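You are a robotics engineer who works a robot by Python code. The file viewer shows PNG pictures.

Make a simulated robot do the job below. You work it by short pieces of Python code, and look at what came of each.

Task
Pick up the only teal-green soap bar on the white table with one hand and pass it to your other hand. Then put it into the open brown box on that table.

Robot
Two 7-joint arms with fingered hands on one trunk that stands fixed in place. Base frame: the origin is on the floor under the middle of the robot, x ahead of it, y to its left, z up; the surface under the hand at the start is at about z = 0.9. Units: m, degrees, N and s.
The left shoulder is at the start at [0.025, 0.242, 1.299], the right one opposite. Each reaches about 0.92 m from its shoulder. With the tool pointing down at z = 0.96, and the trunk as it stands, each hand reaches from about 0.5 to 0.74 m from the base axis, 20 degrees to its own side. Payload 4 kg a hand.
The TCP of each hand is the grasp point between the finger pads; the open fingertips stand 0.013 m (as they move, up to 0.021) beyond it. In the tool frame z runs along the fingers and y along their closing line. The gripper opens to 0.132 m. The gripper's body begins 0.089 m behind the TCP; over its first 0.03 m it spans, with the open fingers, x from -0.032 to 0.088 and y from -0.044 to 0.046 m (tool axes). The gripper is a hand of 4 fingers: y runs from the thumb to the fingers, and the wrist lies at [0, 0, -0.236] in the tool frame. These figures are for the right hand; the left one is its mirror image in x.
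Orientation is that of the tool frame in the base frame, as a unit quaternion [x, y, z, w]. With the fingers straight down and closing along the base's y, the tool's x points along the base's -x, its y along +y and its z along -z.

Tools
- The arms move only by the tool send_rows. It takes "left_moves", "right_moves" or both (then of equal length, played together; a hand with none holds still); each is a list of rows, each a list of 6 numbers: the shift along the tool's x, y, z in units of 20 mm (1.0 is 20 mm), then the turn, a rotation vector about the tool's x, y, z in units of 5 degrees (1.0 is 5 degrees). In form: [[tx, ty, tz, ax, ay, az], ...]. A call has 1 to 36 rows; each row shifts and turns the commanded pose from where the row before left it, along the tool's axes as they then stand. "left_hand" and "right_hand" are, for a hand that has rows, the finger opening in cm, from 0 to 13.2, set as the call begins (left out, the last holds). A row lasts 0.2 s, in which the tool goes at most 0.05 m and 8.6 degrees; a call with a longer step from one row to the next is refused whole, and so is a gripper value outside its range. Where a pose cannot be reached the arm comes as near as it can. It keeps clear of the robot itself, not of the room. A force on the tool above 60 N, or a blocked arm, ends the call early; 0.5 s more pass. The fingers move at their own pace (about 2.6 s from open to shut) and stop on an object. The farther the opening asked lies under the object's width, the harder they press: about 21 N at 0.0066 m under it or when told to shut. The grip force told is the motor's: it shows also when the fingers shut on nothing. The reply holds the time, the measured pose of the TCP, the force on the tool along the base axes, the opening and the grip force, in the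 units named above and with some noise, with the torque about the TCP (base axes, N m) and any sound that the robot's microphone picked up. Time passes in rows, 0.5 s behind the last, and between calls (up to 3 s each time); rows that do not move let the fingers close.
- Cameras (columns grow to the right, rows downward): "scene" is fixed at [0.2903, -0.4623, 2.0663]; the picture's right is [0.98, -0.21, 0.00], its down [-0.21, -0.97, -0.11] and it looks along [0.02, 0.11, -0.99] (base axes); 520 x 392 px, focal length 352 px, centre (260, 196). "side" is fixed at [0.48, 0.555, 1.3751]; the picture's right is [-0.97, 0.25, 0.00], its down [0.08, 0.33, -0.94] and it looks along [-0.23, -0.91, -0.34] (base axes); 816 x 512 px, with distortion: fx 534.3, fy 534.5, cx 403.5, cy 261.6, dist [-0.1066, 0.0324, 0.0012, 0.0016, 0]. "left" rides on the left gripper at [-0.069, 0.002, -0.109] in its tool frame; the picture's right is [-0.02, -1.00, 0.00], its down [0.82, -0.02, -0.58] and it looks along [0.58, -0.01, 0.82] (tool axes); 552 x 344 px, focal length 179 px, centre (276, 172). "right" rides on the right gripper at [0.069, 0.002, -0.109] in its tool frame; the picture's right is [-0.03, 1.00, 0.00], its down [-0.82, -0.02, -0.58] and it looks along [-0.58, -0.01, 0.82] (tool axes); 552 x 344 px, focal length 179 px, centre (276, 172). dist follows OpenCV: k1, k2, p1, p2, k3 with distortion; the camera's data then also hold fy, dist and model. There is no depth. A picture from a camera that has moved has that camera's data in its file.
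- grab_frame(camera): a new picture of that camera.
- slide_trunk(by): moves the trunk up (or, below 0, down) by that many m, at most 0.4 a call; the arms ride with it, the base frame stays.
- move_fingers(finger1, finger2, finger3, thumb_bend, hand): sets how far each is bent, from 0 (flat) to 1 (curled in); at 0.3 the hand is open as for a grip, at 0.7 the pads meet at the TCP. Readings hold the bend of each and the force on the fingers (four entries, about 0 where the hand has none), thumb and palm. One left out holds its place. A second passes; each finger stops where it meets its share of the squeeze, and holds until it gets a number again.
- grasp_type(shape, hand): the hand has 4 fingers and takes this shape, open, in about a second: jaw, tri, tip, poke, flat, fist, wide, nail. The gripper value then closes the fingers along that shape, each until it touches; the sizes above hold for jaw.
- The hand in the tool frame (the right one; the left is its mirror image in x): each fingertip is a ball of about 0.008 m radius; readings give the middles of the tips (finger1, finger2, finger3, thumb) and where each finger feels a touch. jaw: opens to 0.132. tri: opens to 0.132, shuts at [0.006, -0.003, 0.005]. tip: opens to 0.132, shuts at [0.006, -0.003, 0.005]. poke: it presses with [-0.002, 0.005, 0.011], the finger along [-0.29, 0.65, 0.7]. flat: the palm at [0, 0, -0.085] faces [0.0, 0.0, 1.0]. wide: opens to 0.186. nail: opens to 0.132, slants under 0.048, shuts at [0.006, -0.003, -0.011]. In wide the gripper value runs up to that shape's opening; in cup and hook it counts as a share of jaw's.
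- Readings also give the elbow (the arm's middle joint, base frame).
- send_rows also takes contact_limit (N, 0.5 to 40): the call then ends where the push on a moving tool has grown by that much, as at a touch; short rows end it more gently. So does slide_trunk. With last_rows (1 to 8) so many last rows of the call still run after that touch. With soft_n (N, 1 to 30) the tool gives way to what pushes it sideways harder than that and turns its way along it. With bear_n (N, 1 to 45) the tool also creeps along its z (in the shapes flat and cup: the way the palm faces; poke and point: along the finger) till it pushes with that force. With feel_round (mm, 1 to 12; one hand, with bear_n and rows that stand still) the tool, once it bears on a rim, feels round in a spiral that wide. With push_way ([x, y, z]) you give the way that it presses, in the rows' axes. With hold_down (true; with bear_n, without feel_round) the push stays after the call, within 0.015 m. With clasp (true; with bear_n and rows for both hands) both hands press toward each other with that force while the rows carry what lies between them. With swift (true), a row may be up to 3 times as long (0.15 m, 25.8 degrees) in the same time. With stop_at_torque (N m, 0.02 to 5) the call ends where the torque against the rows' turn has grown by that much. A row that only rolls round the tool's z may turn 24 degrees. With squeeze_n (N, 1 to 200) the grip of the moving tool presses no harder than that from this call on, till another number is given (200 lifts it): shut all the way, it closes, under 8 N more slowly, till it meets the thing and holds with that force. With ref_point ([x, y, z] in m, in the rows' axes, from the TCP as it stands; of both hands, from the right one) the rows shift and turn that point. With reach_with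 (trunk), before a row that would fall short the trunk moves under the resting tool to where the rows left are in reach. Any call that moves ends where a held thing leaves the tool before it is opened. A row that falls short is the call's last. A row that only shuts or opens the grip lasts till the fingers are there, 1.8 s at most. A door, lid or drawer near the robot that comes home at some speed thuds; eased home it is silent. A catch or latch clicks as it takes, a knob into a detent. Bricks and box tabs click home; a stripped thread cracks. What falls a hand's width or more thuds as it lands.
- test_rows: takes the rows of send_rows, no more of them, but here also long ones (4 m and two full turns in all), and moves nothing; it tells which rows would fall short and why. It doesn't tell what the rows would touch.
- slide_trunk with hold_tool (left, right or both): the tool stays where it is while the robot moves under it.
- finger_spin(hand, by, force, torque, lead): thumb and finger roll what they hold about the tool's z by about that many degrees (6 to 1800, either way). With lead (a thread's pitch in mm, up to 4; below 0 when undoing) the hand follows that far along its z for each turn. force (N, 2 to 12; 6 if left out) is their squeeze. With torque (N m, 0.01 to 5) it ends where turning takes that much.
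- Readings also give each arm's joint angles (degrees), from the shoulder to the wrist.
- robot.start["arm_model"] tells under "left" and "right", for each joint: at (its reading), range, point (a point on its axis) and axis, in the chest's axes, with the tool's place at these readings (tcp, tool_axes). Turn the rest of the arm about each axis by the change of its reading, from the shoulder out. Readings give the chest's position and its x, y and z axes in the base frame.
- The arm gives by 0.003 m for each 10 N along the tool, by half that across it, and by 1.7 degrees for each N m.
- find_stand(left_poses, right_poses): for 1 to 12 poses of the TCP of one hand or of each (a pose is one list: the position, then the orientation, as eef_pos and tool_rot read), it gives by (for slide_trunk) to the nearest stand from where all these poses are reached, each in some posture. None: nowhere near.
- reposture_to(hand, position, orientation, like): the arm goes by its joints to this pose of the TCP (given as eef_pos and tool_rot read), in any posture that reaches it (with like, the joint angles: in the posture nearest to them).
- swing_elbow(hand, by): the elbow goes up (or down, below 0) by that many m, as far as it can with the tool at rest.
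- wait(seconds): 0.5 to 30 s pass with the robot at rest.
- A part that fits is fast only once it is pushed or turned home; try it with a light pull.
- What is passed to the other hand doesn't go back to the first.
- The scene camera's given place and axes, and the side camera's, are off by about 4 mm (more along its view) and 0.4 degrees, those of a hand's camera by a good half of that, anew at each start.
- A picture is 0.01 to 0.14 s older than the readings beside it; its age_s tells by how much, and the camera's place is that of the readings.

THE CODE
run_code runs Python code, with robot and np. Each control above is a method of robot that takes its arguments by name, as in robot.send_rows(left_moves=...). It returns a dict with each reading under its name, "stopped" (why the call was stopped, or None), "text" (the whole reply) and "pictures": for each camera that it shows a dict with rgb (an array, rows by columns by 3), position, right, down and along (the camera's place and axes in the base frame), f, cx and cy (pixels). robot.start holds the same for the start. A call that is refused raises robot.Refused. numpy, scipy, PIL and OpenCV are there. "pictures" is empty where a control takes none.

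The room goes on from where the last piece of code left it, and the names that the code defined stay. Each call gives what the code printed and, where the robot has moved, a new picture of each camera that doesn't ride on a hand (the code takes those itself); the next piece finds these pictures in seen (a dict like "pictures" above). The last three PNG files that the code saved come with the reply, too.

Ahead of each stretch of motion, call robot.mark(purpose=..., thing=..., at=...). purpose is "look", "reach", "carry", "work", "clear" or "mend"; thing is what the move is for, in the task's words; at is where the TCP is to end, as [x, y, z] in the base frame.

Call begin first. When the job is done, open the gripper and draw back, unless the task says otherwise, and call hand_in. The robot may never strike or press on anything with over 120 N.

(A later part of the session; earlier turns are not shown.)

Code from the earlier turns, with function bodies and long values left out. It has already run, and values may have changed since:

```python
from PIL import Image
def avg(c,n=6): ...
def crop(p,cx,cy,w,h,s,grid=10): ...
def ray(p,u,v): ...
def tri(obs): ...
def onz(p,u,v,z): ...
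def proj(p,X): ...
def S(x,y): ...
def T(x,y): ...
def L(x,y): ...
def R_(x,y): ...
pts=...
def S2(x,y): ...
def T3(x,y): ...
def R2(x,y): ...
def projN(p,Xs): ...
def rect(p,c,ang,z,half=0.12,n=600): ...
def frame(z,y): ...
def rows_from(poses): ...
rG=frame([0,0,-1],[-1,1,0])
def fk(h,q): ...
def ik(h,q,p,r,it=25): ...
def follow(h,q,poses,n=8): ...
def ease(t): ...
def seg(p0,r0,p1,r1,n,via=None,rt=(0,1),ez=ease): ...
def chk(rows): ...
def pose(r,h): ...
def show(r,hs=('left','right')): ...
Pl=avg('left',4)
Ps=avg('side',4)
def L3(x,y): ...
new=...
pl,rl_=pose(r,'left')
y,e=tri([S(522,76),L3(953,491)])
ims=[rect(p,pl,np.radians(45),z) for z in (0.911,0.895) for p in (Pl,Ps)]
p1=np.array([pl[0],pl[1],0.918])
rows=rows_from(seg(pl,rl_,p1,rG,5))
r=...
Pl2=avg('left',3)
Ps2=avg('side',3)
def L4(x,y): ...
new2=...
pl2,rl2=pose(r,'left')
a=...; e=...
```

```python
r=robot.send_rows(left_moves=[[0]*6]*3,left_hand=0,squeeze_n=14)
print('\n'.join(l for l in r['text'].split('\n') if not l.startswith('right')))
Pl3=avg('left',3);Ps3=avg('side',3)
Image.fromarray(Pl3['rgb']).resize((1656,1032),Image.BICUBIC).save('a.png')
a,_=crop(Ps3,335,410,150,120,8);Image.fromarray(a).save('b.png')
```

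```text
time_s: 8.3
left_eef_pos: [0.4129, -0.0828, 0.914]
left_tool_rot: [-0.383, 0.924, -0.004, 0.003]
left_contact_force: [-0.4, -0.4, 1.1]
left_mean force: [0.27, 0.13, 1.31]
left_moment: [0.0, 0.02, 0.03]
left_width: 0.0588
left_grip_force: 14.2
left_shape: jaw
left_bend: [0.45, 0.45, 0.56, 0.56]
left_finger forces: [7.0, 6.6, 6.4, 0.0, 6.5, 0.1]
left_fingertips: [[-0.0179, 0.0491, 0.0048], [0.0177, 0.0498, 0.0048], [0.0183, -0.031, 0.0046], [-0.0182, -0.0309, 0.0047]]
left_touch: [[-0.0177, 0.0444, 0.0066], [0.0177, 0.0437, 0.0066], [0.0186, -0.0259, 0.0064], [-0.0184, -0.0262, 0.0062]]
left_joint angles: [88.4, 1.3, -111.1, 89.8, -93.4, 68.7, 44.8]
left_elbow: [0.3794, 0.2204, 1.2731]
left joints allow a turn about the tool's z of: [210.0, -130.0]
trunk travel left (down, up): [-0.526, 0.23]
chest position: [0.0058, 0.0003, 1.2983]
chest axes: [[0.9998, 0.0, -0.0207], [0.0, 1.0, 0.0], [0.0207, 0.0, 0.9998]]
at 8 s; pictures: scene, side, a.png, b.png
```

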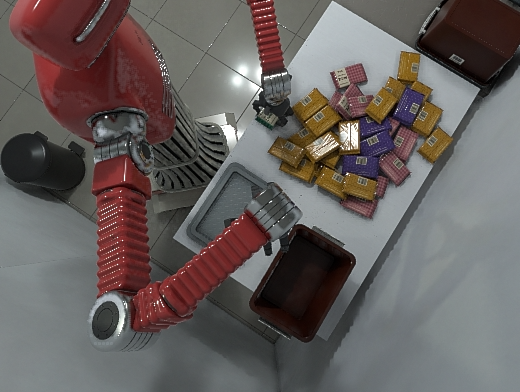

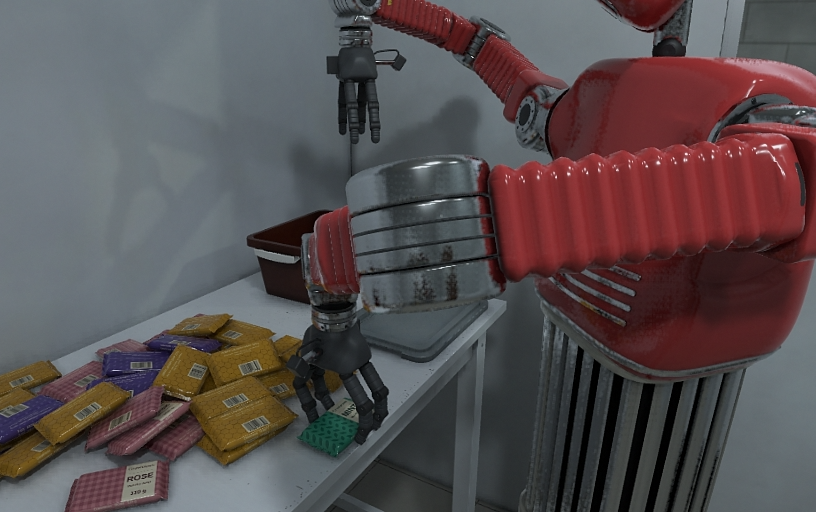

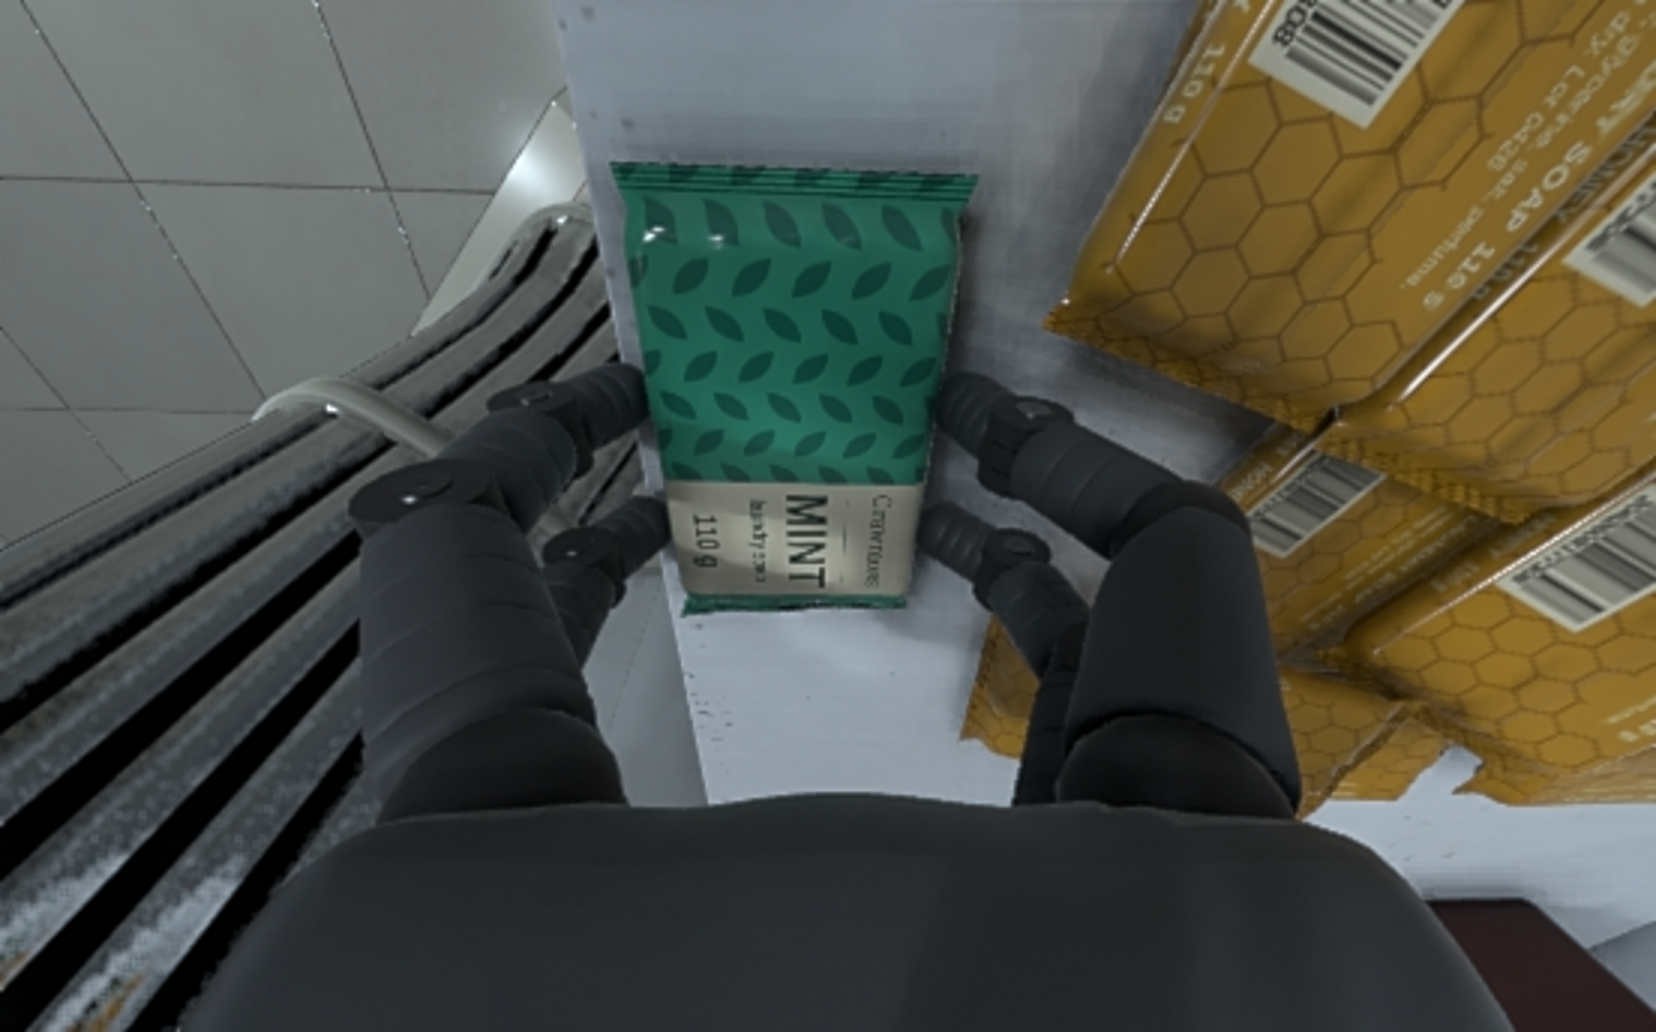

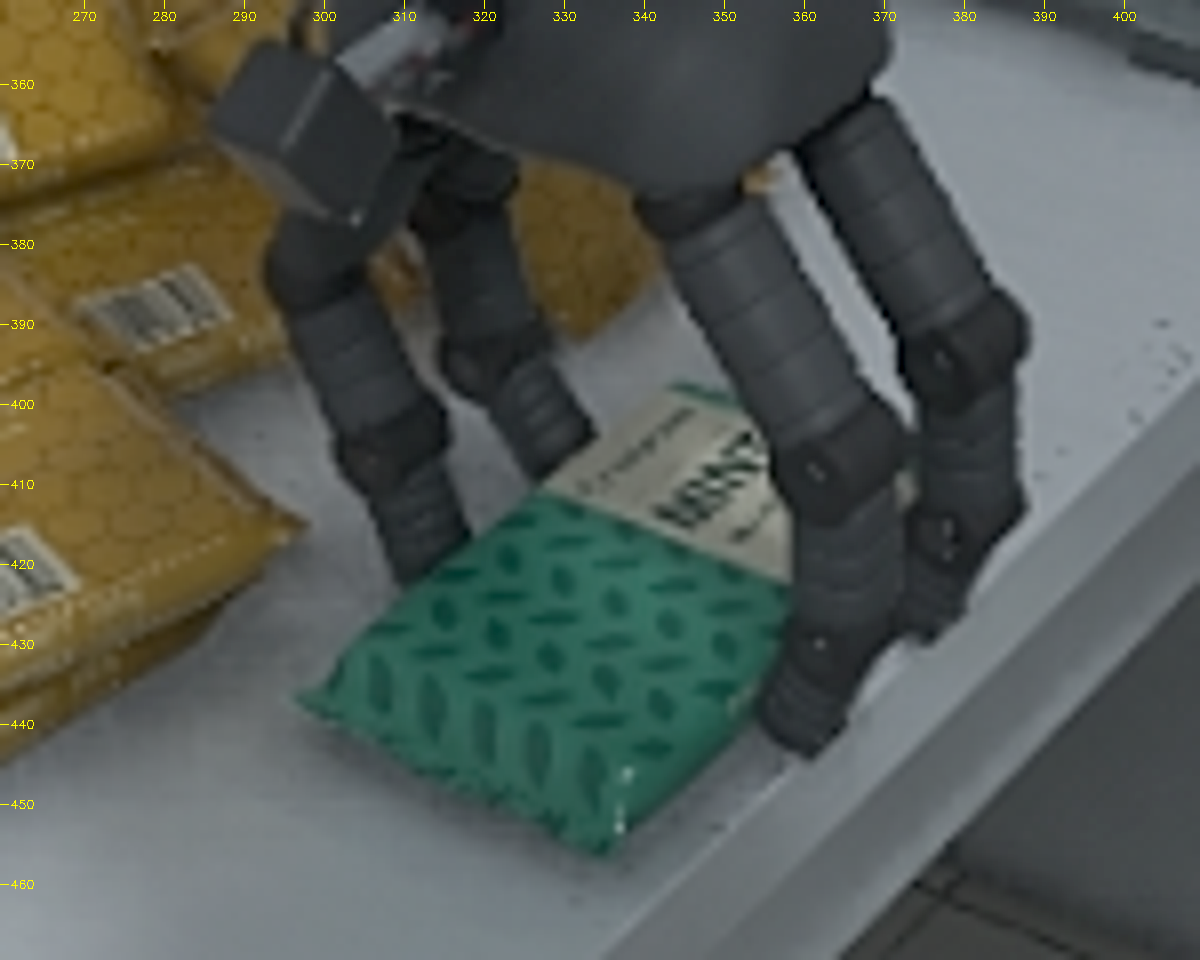

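```python
H=np.array([0.49,-0.14,1.18])
robot.mark(purpose='carry',thing='teal-green soap bar',at=[float(v) for v in H])
r=robot.send_rows(left_moves=[[0,0,-d/.02,0,0,0] for d in (0.004,0.011,0.017,0.017,0.011)])
print('\n'.join(l for l in r['text'].split('\n') if not l.startswith('right')))
Pl4=avg('left',3);Ps4=avg('side',3)
Image.fromarray(Pl4['rgb']).resize((1656,1032),Image.BICUBIC).save('a.png')
a,_=crop(Ps4,335,380,150,130,8);Image.fromarray(a).save('b.png')
```

```text
time_s: 9.8
left_eef_pos: [0.4122, -0.0832, 0.9747]
left_tool_rot: [-0.383, 0.924, -0.001, 0.002]
left_contact_force: [-0.5, 0.1, -1.7]
left_moment: [0.05, 0.0, 0.01]
left_width: 0.0579
left_grip_force: 13.8
left_shape: jaw
left_bend: [0.45, 0.45, 0.57, 0.56]
left_finger forces: [12.1, 12.4, 12.2, 0.0, 12.3, 0.1]
left_fingertips: [[-0.0179, 0.0491, 0.0048], [0.0177, 0.0498, 0.0048], [0.018, -0.0302, 0.0054], [-0.0179, -0.0301, 0.0043]]
left_touch: [[-0.0175, 0.0444, 0.005], [0.0184, 0.0441, 0.0051], [0.019, -0.0258, 0.0042], [-0.0184, -0.025, 0.0043]]
left_joint angles: [93.5, 2.8, -106.7, 93.4, -88.9, 73.2, 45.1]
left_elbow: [0.3809, 0.2281, 1.3066]
left joints allow a turn about the tool's z of: [210.0, -130.0]
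trunk travel left (down, up): [-0.526, 0.23]
chest position: [0.006, 0.0002, 1.2983]
chest axes: [[0.9998, 0.0, -0.0209], [0.0, 1.0, 0.0001], [0.0209, -0.0001, 0.9998]]
at 10 s; pictures: scene, side, a.png, b.png
```

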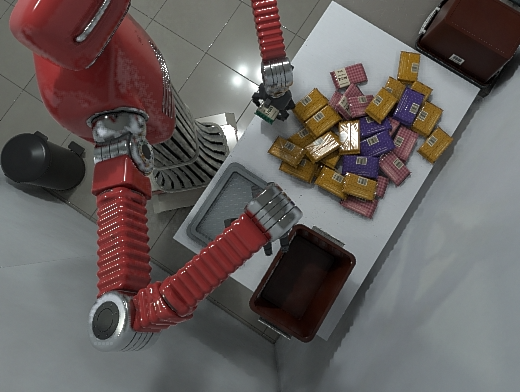

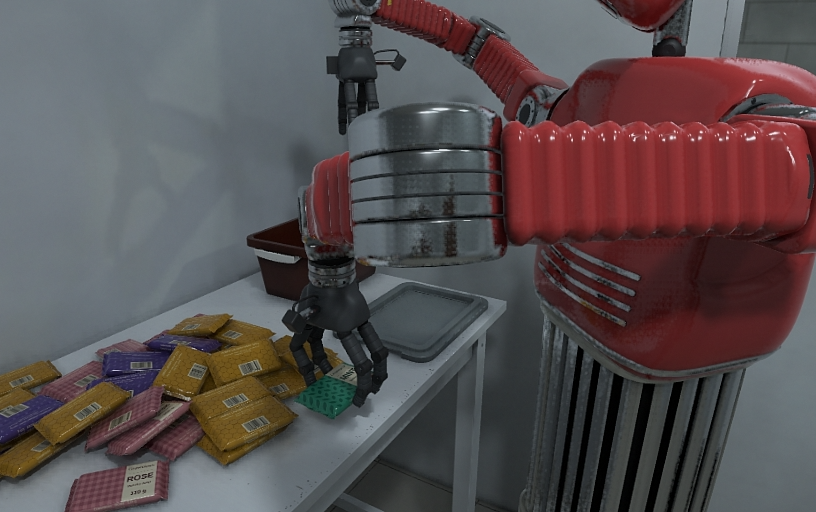

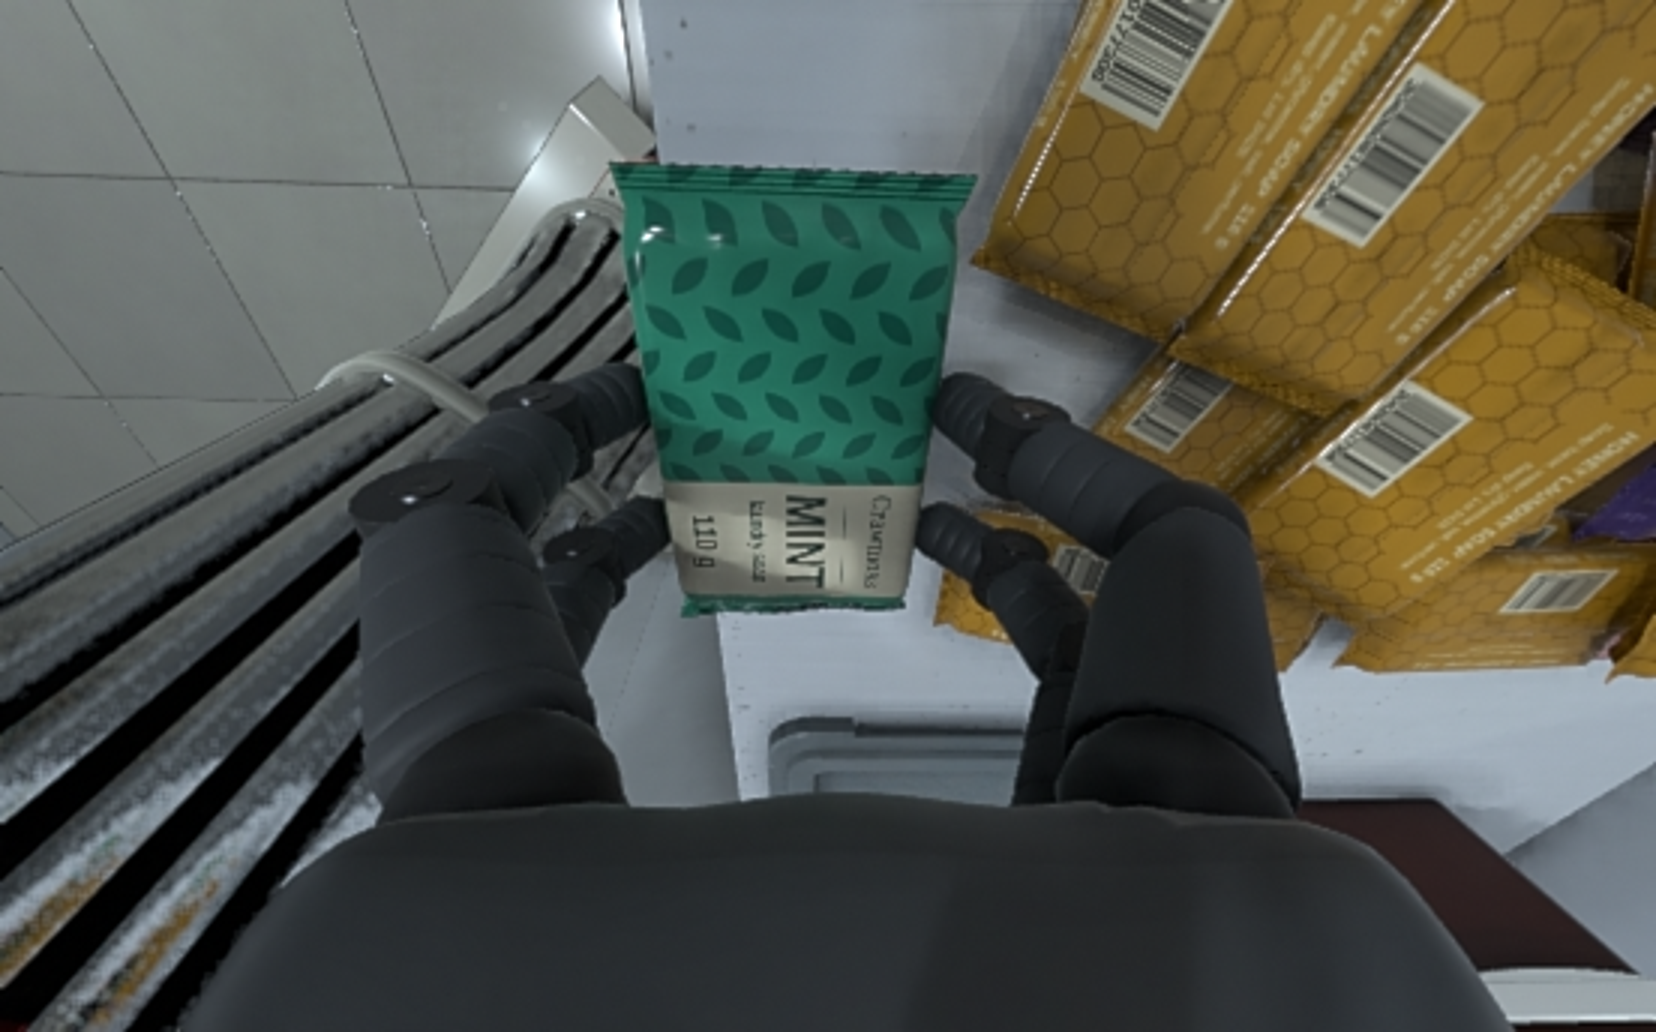

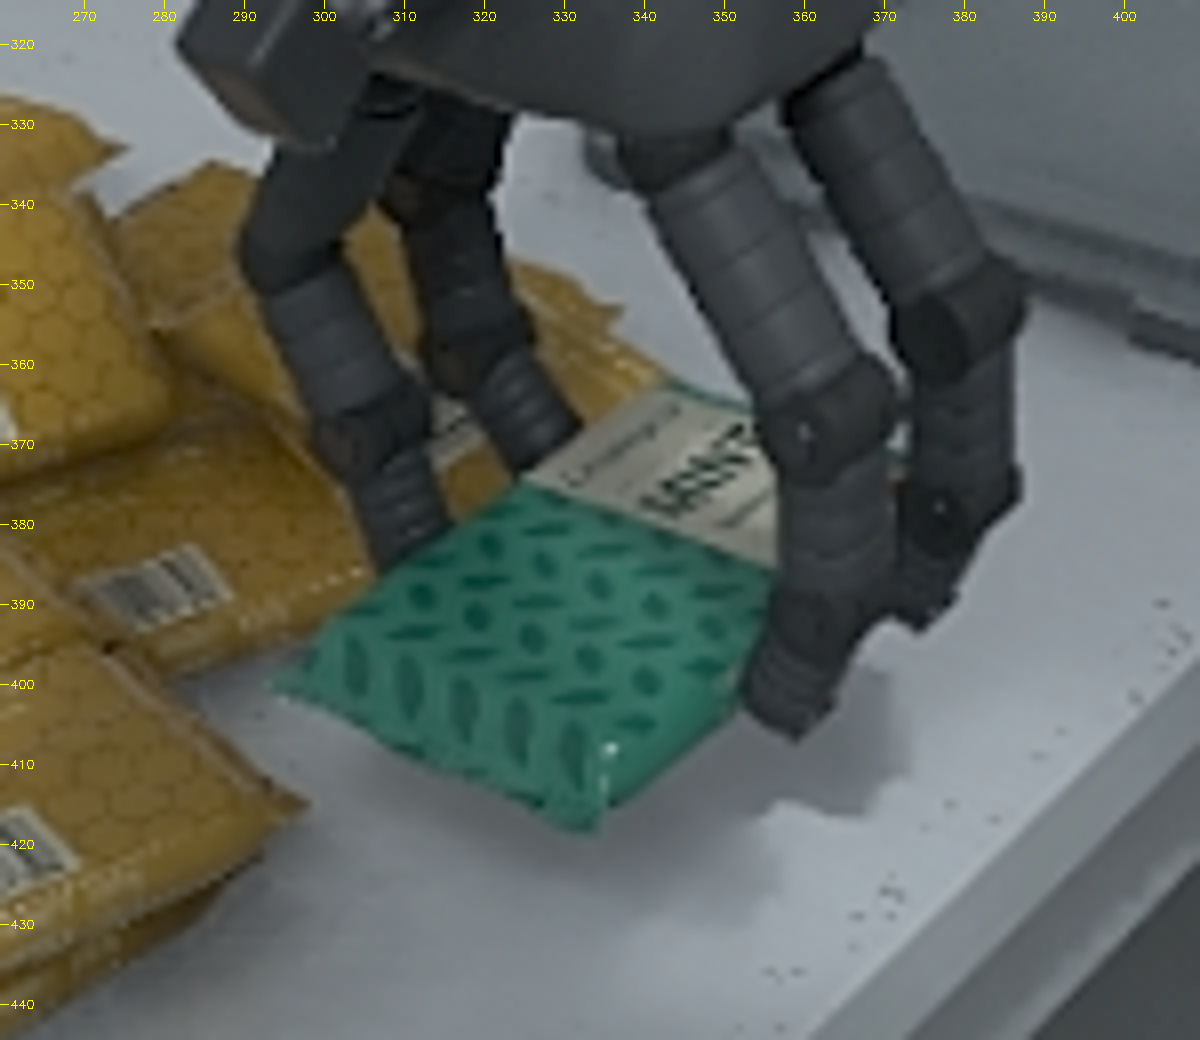

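```python
H=np.array([0.49,-0.13,1.21]);az=-112
zL=np.array([np.cos(np.radians(az)),np.sin(np.radians(az)),0]);xL=np.array([0,0,1.])
rHL=frame(zL,np.cross(zL,xL));rHR=frame(-zL,xL)
sL=np.array([-0.0075,0.0095,0.008])
soapH=H+rHL.apply(sL)
pRpre=soapH+zL*0.075
pl,rl_=pose(r,'left');pr,rr_=pose(r,'right')
n=18
Lp=seg(pl,rl_,H,rHL,n,via=[pl+[0,0.0,0.12]],rt=(0.05,1))
Rp=seg(pr,rr_,pRpre,rHR,n)
rowsL,rowsR=rows_from(Lp),rows_from(Rp);chk(rowsL);chk(rowsR)
print(robot.test_rows(left_moves=rowsL,right_moves=rowsR)['text'])
def sim(h,q,poses):
    q=np.array(q,float)
    for p,rq in poses[1:]:
        q,e=ik(h,q,p,rq,5);_,_,ax,pt=fk(h,q);print(h,np.round(q),'elbow',pt[3],'wrist',pt[5],round(e,4))
    return q
qa=sim('left',r['left_joint angles'],Lp[::2]);qb=sim('right',r['right_joint angles'],Rp[::2])
```

```text
rows 18 max step 0.021134173901608065 max turn 8.09540754264935
rows 18 max step 0.023288289817558382 max turn 7.6440812987595255
every row is in reach
left fingertips at the last pose, as now bent (base frame): [[0.443, -0.114, 1.191], [0.443, -0.114, 1.227], [0.516, -0.144, 1.227], [0.516, -0.144, 1.191]]
right fingertips at the last pose, as now bent (base frame): [[0.434, -0.193, 1.277], [0.467, -0.206, 1.277], [0.467, -0.206, 1.129], [0.434, -0.193, 1.129]]
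left [  94.    4. -106.   94.  -88.   73.   45.] elbow [0.3796 0.2347 1.3068] wrist [ 0.4137 -0.0794  1.2192] 0.0
left [  93.    8. -102.   95.  -84.   72.   42.] elbow [0.3792 0.2602 1.3061] wrist [ 0.4299 -0.0567  1.2391] 0.0
left [ 91.  14. -96.  94. -77.  69.  37.] elbow [0.3757 0.2959 1.2961] wrist [ 0.4575 -0.0195  1.2597] 0.0
left [ 87.  19. -89.  92. -68.  67.  30.] elbow [0.3688 0.3269 1.2754] wrist [0.4909 0.0227 1.2705] 0.0
left [ 82.  21. -82.  88. -57.  66.  23.] elbow [0.3612 0.3438 1.2473] wrist [0.5232 0.0595 1.2665] 0.0
left [ 76.  22. -75.  83. -48.  65.  18.] elbow [0.3549 0.3449 1.2175] wrist [0.5491 0.0829 1.2509] 0.0
left [ 71.  20. -69.  78. -40.  64.  14.] elbow [0.3504 0.335  1.1915] wrist [0.5663 0.0916 1.2314] 0.0
left [ 68.  18. -65.  75. -35.  63.  12.] elbow [0.3474 0.3225 1.1738] wrist [0.5756 0.0909 1.2159] 0.0
left [ 67.  17. -64.  74. -33.  63.  11.] elbow [0.3462 0.3166 1.1674] wrist [0.5785 0.0892 1.21  ] 0.0
right [ 14. 110.  10. 116. -59.  99. 120.] elbow [ 0.0272 -0.5735  1.4259] wrist [ 0.3185 -0.4449  1.5044] 0.0
right [ 13. 106.  11. 115. -56.  96. 122.] elbow [ 0.0325 -0.58    1.4071] wrist [ 0.3235 -0.4564  1.4938] 0.0
right [ 13. 100.  10. 115. -53.  90. 124.] elbow [ 0.0401 -0.5892  1.3717] wrist [ 0.3295 -0.4706  1.4698] 0.0
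right [ 16.  89.   9. 116. -53.  85. 129.] elbow [ 0.055  -0.5958  1.3038] wrist [ 0.3355 -0.4814  1.4293] 0.0
right [ 15.  71.  13. 118. -59.  82. 136.] elbow [ 0.0799 -0.5792  1.2016] wrist [ 0.3413 -0.4826  1.3743] 0.0
right [ 11.  61.  14. 120. -61.  73. 136.] elbow [ 0.0826 -0.5536  1.1384] wrist [ 0.3475 -0.4713  1.3131] 0.0
right [  8.  51.  12. 120. -63.  65. 134.] elbow [ 0.0825 -0.5215  1.0873] wrist [ 0.3539 -0.4512  1.2571] 0.0
right [  7.  44.   9. 120. -64.  60. 131.] elbow [ 0.0821 -0.4924  1.0533] wrist [ 0.3593 -0.4312  1.2174] 0.0
right [  7.  41.   9. 120. -64.  59. 130.] elbow [ 0.082  -0.4798  1.0411] wrist [ 0.3615 -0.4225  1.2025] 0.0
at 10 s; pictures: scene, side
```

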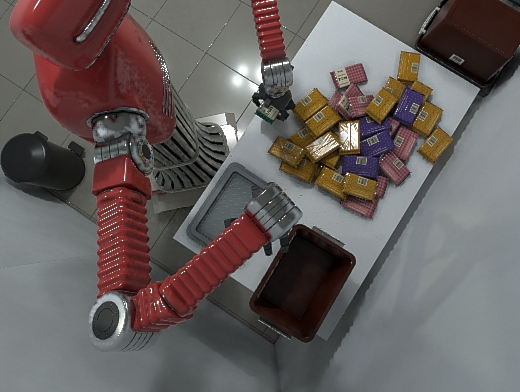

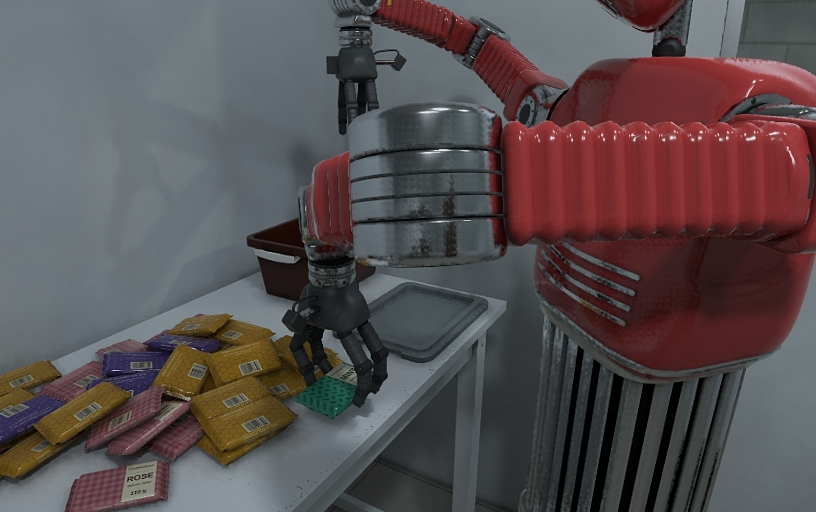

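```python
H=np.array([0.49,-0.13,1.24]);soapH=H+rHL.apply(sL);pRpre=soapH+zL*0.07
Lp=seg(pl,rl_,H,rHL,n,via=[pl+[0,0.0,0.12]],rt=(0.05,1));Rp=seg(pr,rr_,pRpre,rHR,n)
rowsL,rowsR=rows_from(Lp),rows_from(Rp);chk(rowsL);chk(rowsR)
t=robot.test_rows(left_moves=rowsL,right_moves=rowsR)['text'];print(t)
if t.startswith('every row'):
    robot.mark(purpose='carry',thing='teal-green soap bar, to the other hand',at=[float(v) for v in H])
    r=robot.send_rows(left_moves=rowsL,right_moves=rowsR);print(r['text'])
    print(H,rHL.as_quat(),pRpre,rHR.as_quat())
    Ql=avg('left',3);Qr=avg('right',3);Qs=avg('side',3);Qt=avg('scene',3)
    Image.fromarray(Ql['rgb']).resize((1656,1032),Image.BICUBIC).save('a.png')
    Image.fromarray(Qr['rgb']).resize((1656,1032),Image.BICUBIC).save('b.png')
```

```text
rows 18 max step 0.02381047658446271 max turn 8.09540754264935
rows 18 max step 0.023219015307762953 max turn 7.6440812987595255
every row is in reach
left fingertips at the last pose, as now bent (base frame): [[0.443, -0.115, 1.221], [0.443, -0.114, 1.257], [0.516, -0.144, 1.257], [0.516, -0.144, 1.221]]
right fingertips at the last pose, as now bent (base frame): [[0.436, -0.188, 1.307], [0.469, -0.201, 1.307], [0.469, -0.201, 1.159], [0.436, -0.188, 1.159]]
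time_s: 14.1
left_eef_pos: [0.4906, -0.1277, 1.2397]
left_tool_rot: [0.394, -0.585, 0.396, 0.588]
left_contact_force: [-0.4, -0.1, -1.1]
left_moment: [0.01, -0.03, -0.02]
left_width: 0.0578
left_grip_force: 14.0
left_shape: jaw
left_bend: [0.45, 0.45, 0.57, 0.56]
left_finger forces: [12.2, 12.3, 12.1, 0.0, 12.3, 0.1]
left_fingertips: [[-0.0179, 0.0491, 0.0048], [0.0177, 0.0498, 0.0048], [0.018, -0.0302, 0.0054], [-0.0179, -0.0301, 0.0043]]
left_touch: [[-0.0189, 0.0448, 0.0056], [0.0186, 0.0443, 0.0039], [0.0183, -0.0247, 0.0055], [-0.0185, -0.0247, 0.0042]]
left_joint angles: [68.3, 16.7, -62.0, 75.0, -33.6, 63.2, 14.5]
left_elbow: [0.3525, 0.3171, 1.1764]
right_eef_pos: [0.4516, -0.1982, 1.2303]
right_tool_rot: [0.137, 0.693, 0.695, 0.135]
right_contact_force: [-0.1, 0.7, -0.5]
right_moment: [-0.01, 0.0, 0.0]
right_width: 0.1318
right_grip_force: 0.0
right_shape: jaw
right_bend: [0.3, 0.3, 0.3, 0.3]
right_finger forces: [0.0, 0.1, 0.1, 0.1, 0.0, 0.1]
right_fingertips: [[0.018, 0.0742, 0.0054], [-0.0174, 0.0741, 0.0051], [-0.0179, -0.0744, 0.0043], [0.0172, -0.0739, 0.0055]]
right_joint angles: [9.2, 51.5, 3.4, 121.7, -57.0, 49.5, 129.1]
right_elbow: [0.0868, -0.5227, 1.0879]
left joints allow a turn about the tool's z of: [200.0, -210.0]
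right joints allow a turn about the tool's z of: [90.0, -310.0]
trunk travel left (down, up): [-0.526, 0.23]
chest position: [0.0067, 0.0009, 1.2988]
chest axes: [[0.9998, 0.0, -0.0208], [0.0, 1.0, 0.0], [0.0208, 0.0, 0.9998]]
[ 0.49 -0.13  1.24] [-0.3954  0.5862 -0.3954 -0.5862] [ 0.452  -0.1988  1.2325] [0.1349 0.6941 0.6941 0.1349]
at 14 s; pictures: scene, side, a.png, b.png
```

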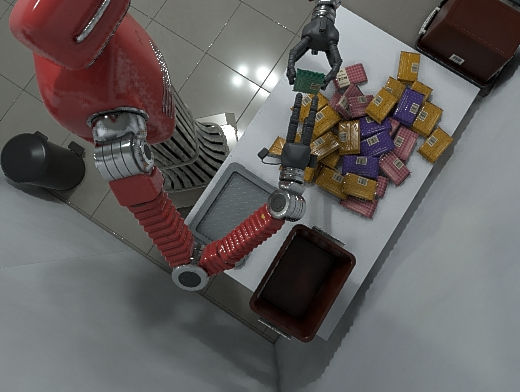

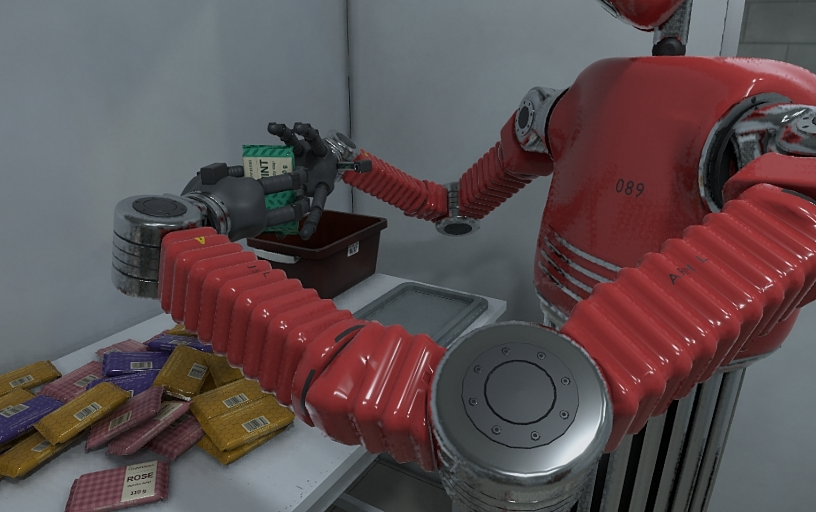

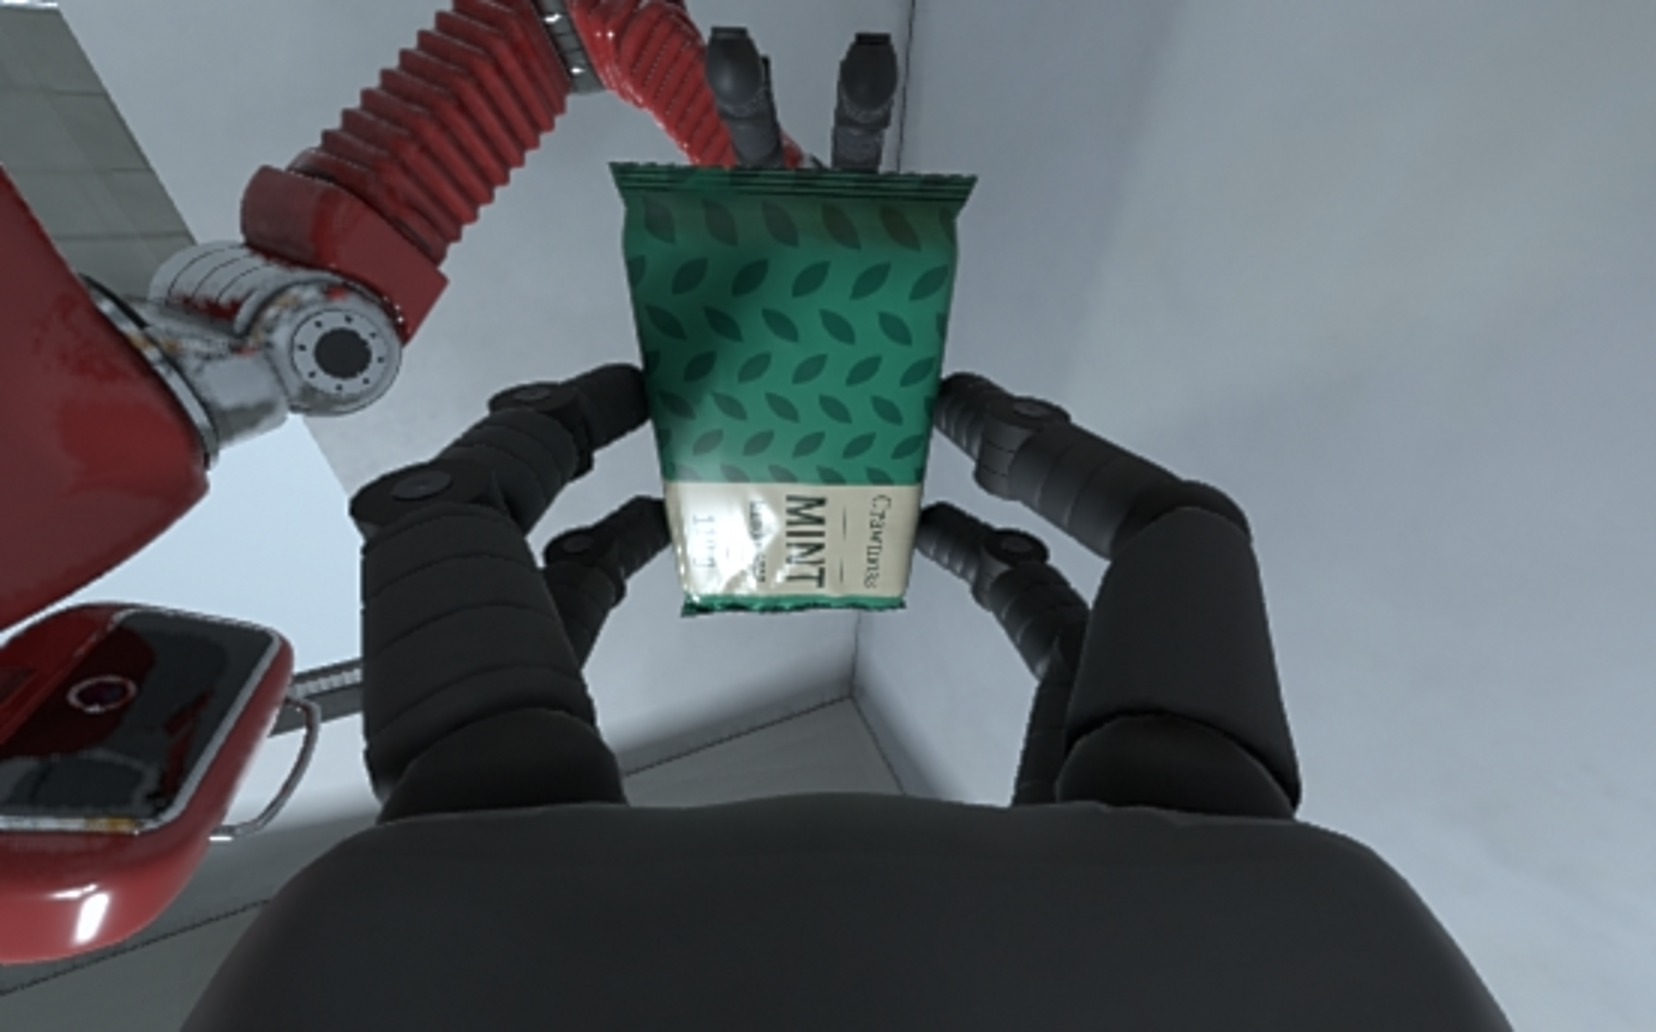

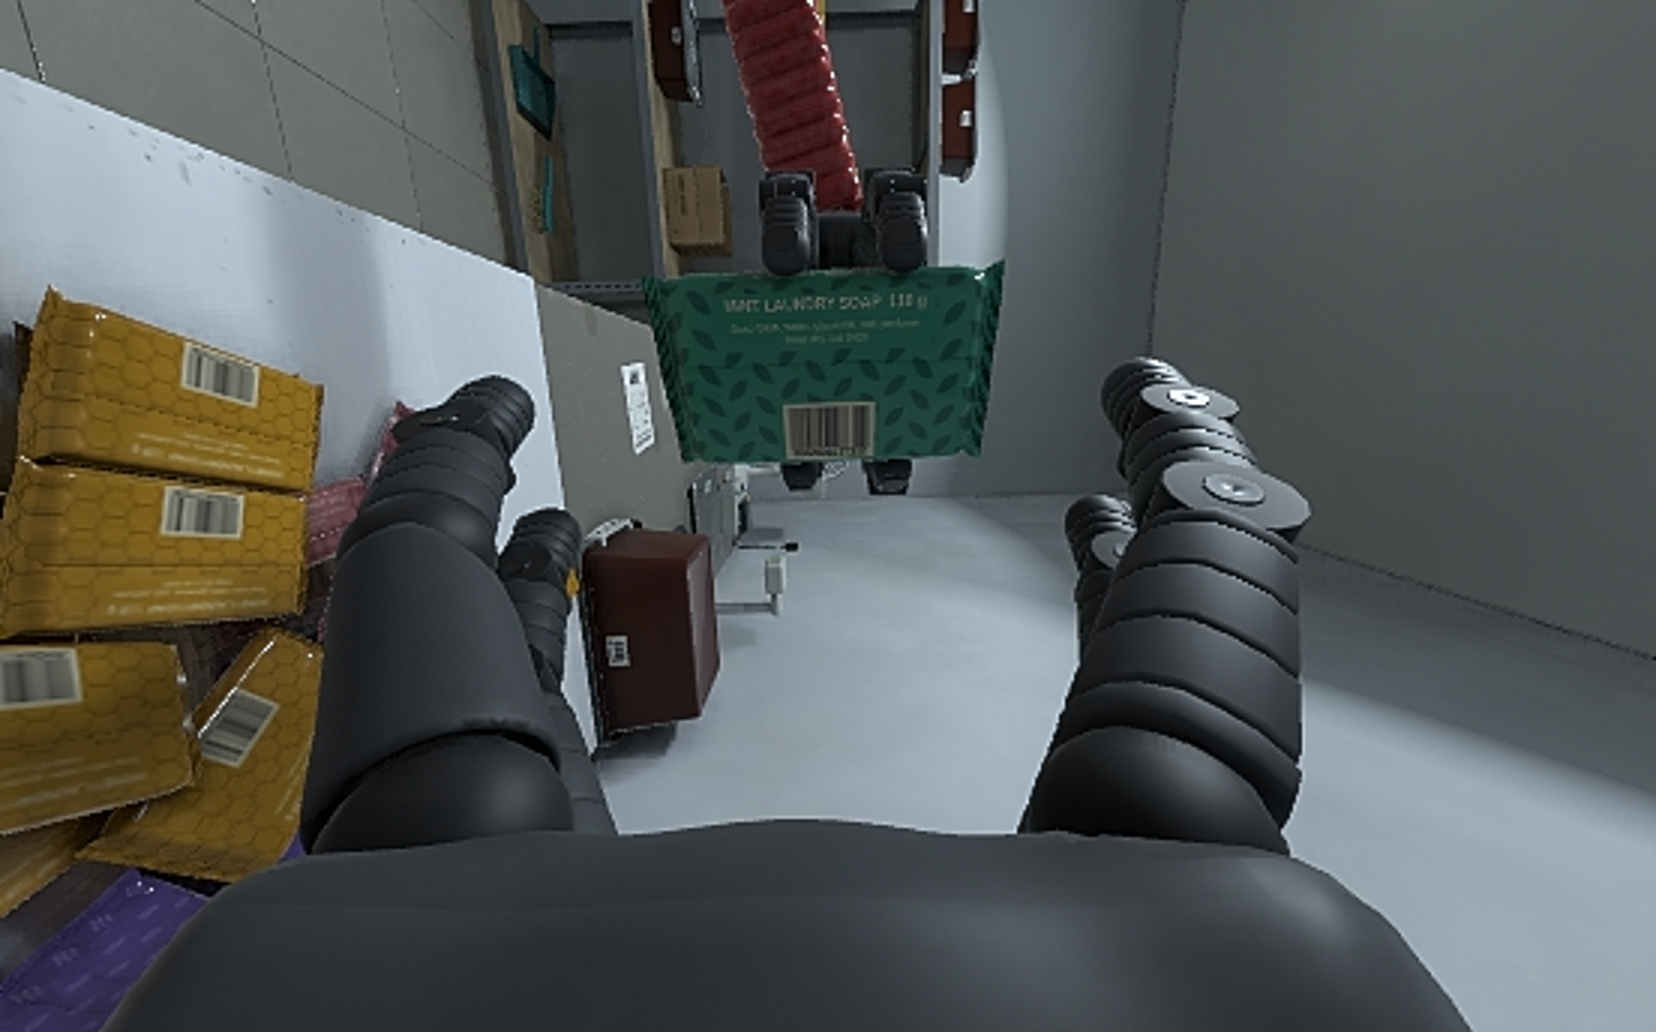

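```python
pl,rl_=pose(r,'left');pr,rr_=pose(r,'right')
cs=[]
for k,a,b in [('A',(610,162),(641,277)),('B',(977,176),(683,463)),('C',(682,616),(1005,260)),('D',(905,609),(981,459))]:
    x,e=tri([(Ql,a[0]/3,a[1]/3),(Qr,b[0]/3,b[1]/3)]);cs.append(x);print(k,x,e,'L',rl_.inv().apply(x-pl),'R',rr_.inv().apply(x-pr))
cs=np.array(cs);print(rl_.inv().apply(cs.mean(0)-pl),rr_.inv().apply(cs.mean(0)-pr))
print('pred',rr_.inv().apply(pl+rl_.apply(sL)-pr))
for t in r['left_fingertips']:print(proj(Qr,pl+rl_.apply(t))*3)
for t in r['right_fingertips']:print(proj(Ql,pr+rr_.apply(t))*3,proj(Qr,pr+rr_.apply(t))*3)
a,_=crop(Qs,290,180,170,130,7);Image.fromarray(a).save('a.png')
a,_=crop(Qt,300,100,110,170,6);Image.fromarray(a).save('b.png')
a,_=crop(Qt,303,282,130,140,8);Image.fromarray(a).save('c.png')
```

```text
A [ 0.4424 -0.1271  1.1761] [0.0014, 0.0014] L [-0.0637  0.0449  0.0172] R [ 0.0352 -0.0544  0.0622]
B [ 0.5121 -0.1402  1.1743] [0.001, 0.001] L [-0.0654 -0.0246  0.0031] R [-0.0343 -0.0561  0.0765]
C [ 0.4485 -0.1154  1.2875] [0.002, 0.002] L [0.0478 0.0436 0.0047] R [0.0343 0.057  0.0756]
D [ 0.5098 -0.1446  1.2877] [0.0012, 0.0012] L [ 0.048  -0.0242  0.0087] R [-0.0335  0.0574  0.0717]
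[-0.0083  0.0099  0.0084] [0.0004 0.001  0.0715]
pred [-0.      0.0018  0.072 ]
[795.0351 253.954 ]
[910.4677 247.9553]
[898.7502 473.1018]
[807.4683 473.864 ]
[758.2709 523.2544] [1154.7716  405.0859]
[842.1579 524.1044] [1110.6843  532.2186]
[864.9281  68.5393] [546.5826 545.8661]
[730.6102  66.7983] [501.2065 422.1396]
at 14 s; pictures: a.png, b.png, c.png
```

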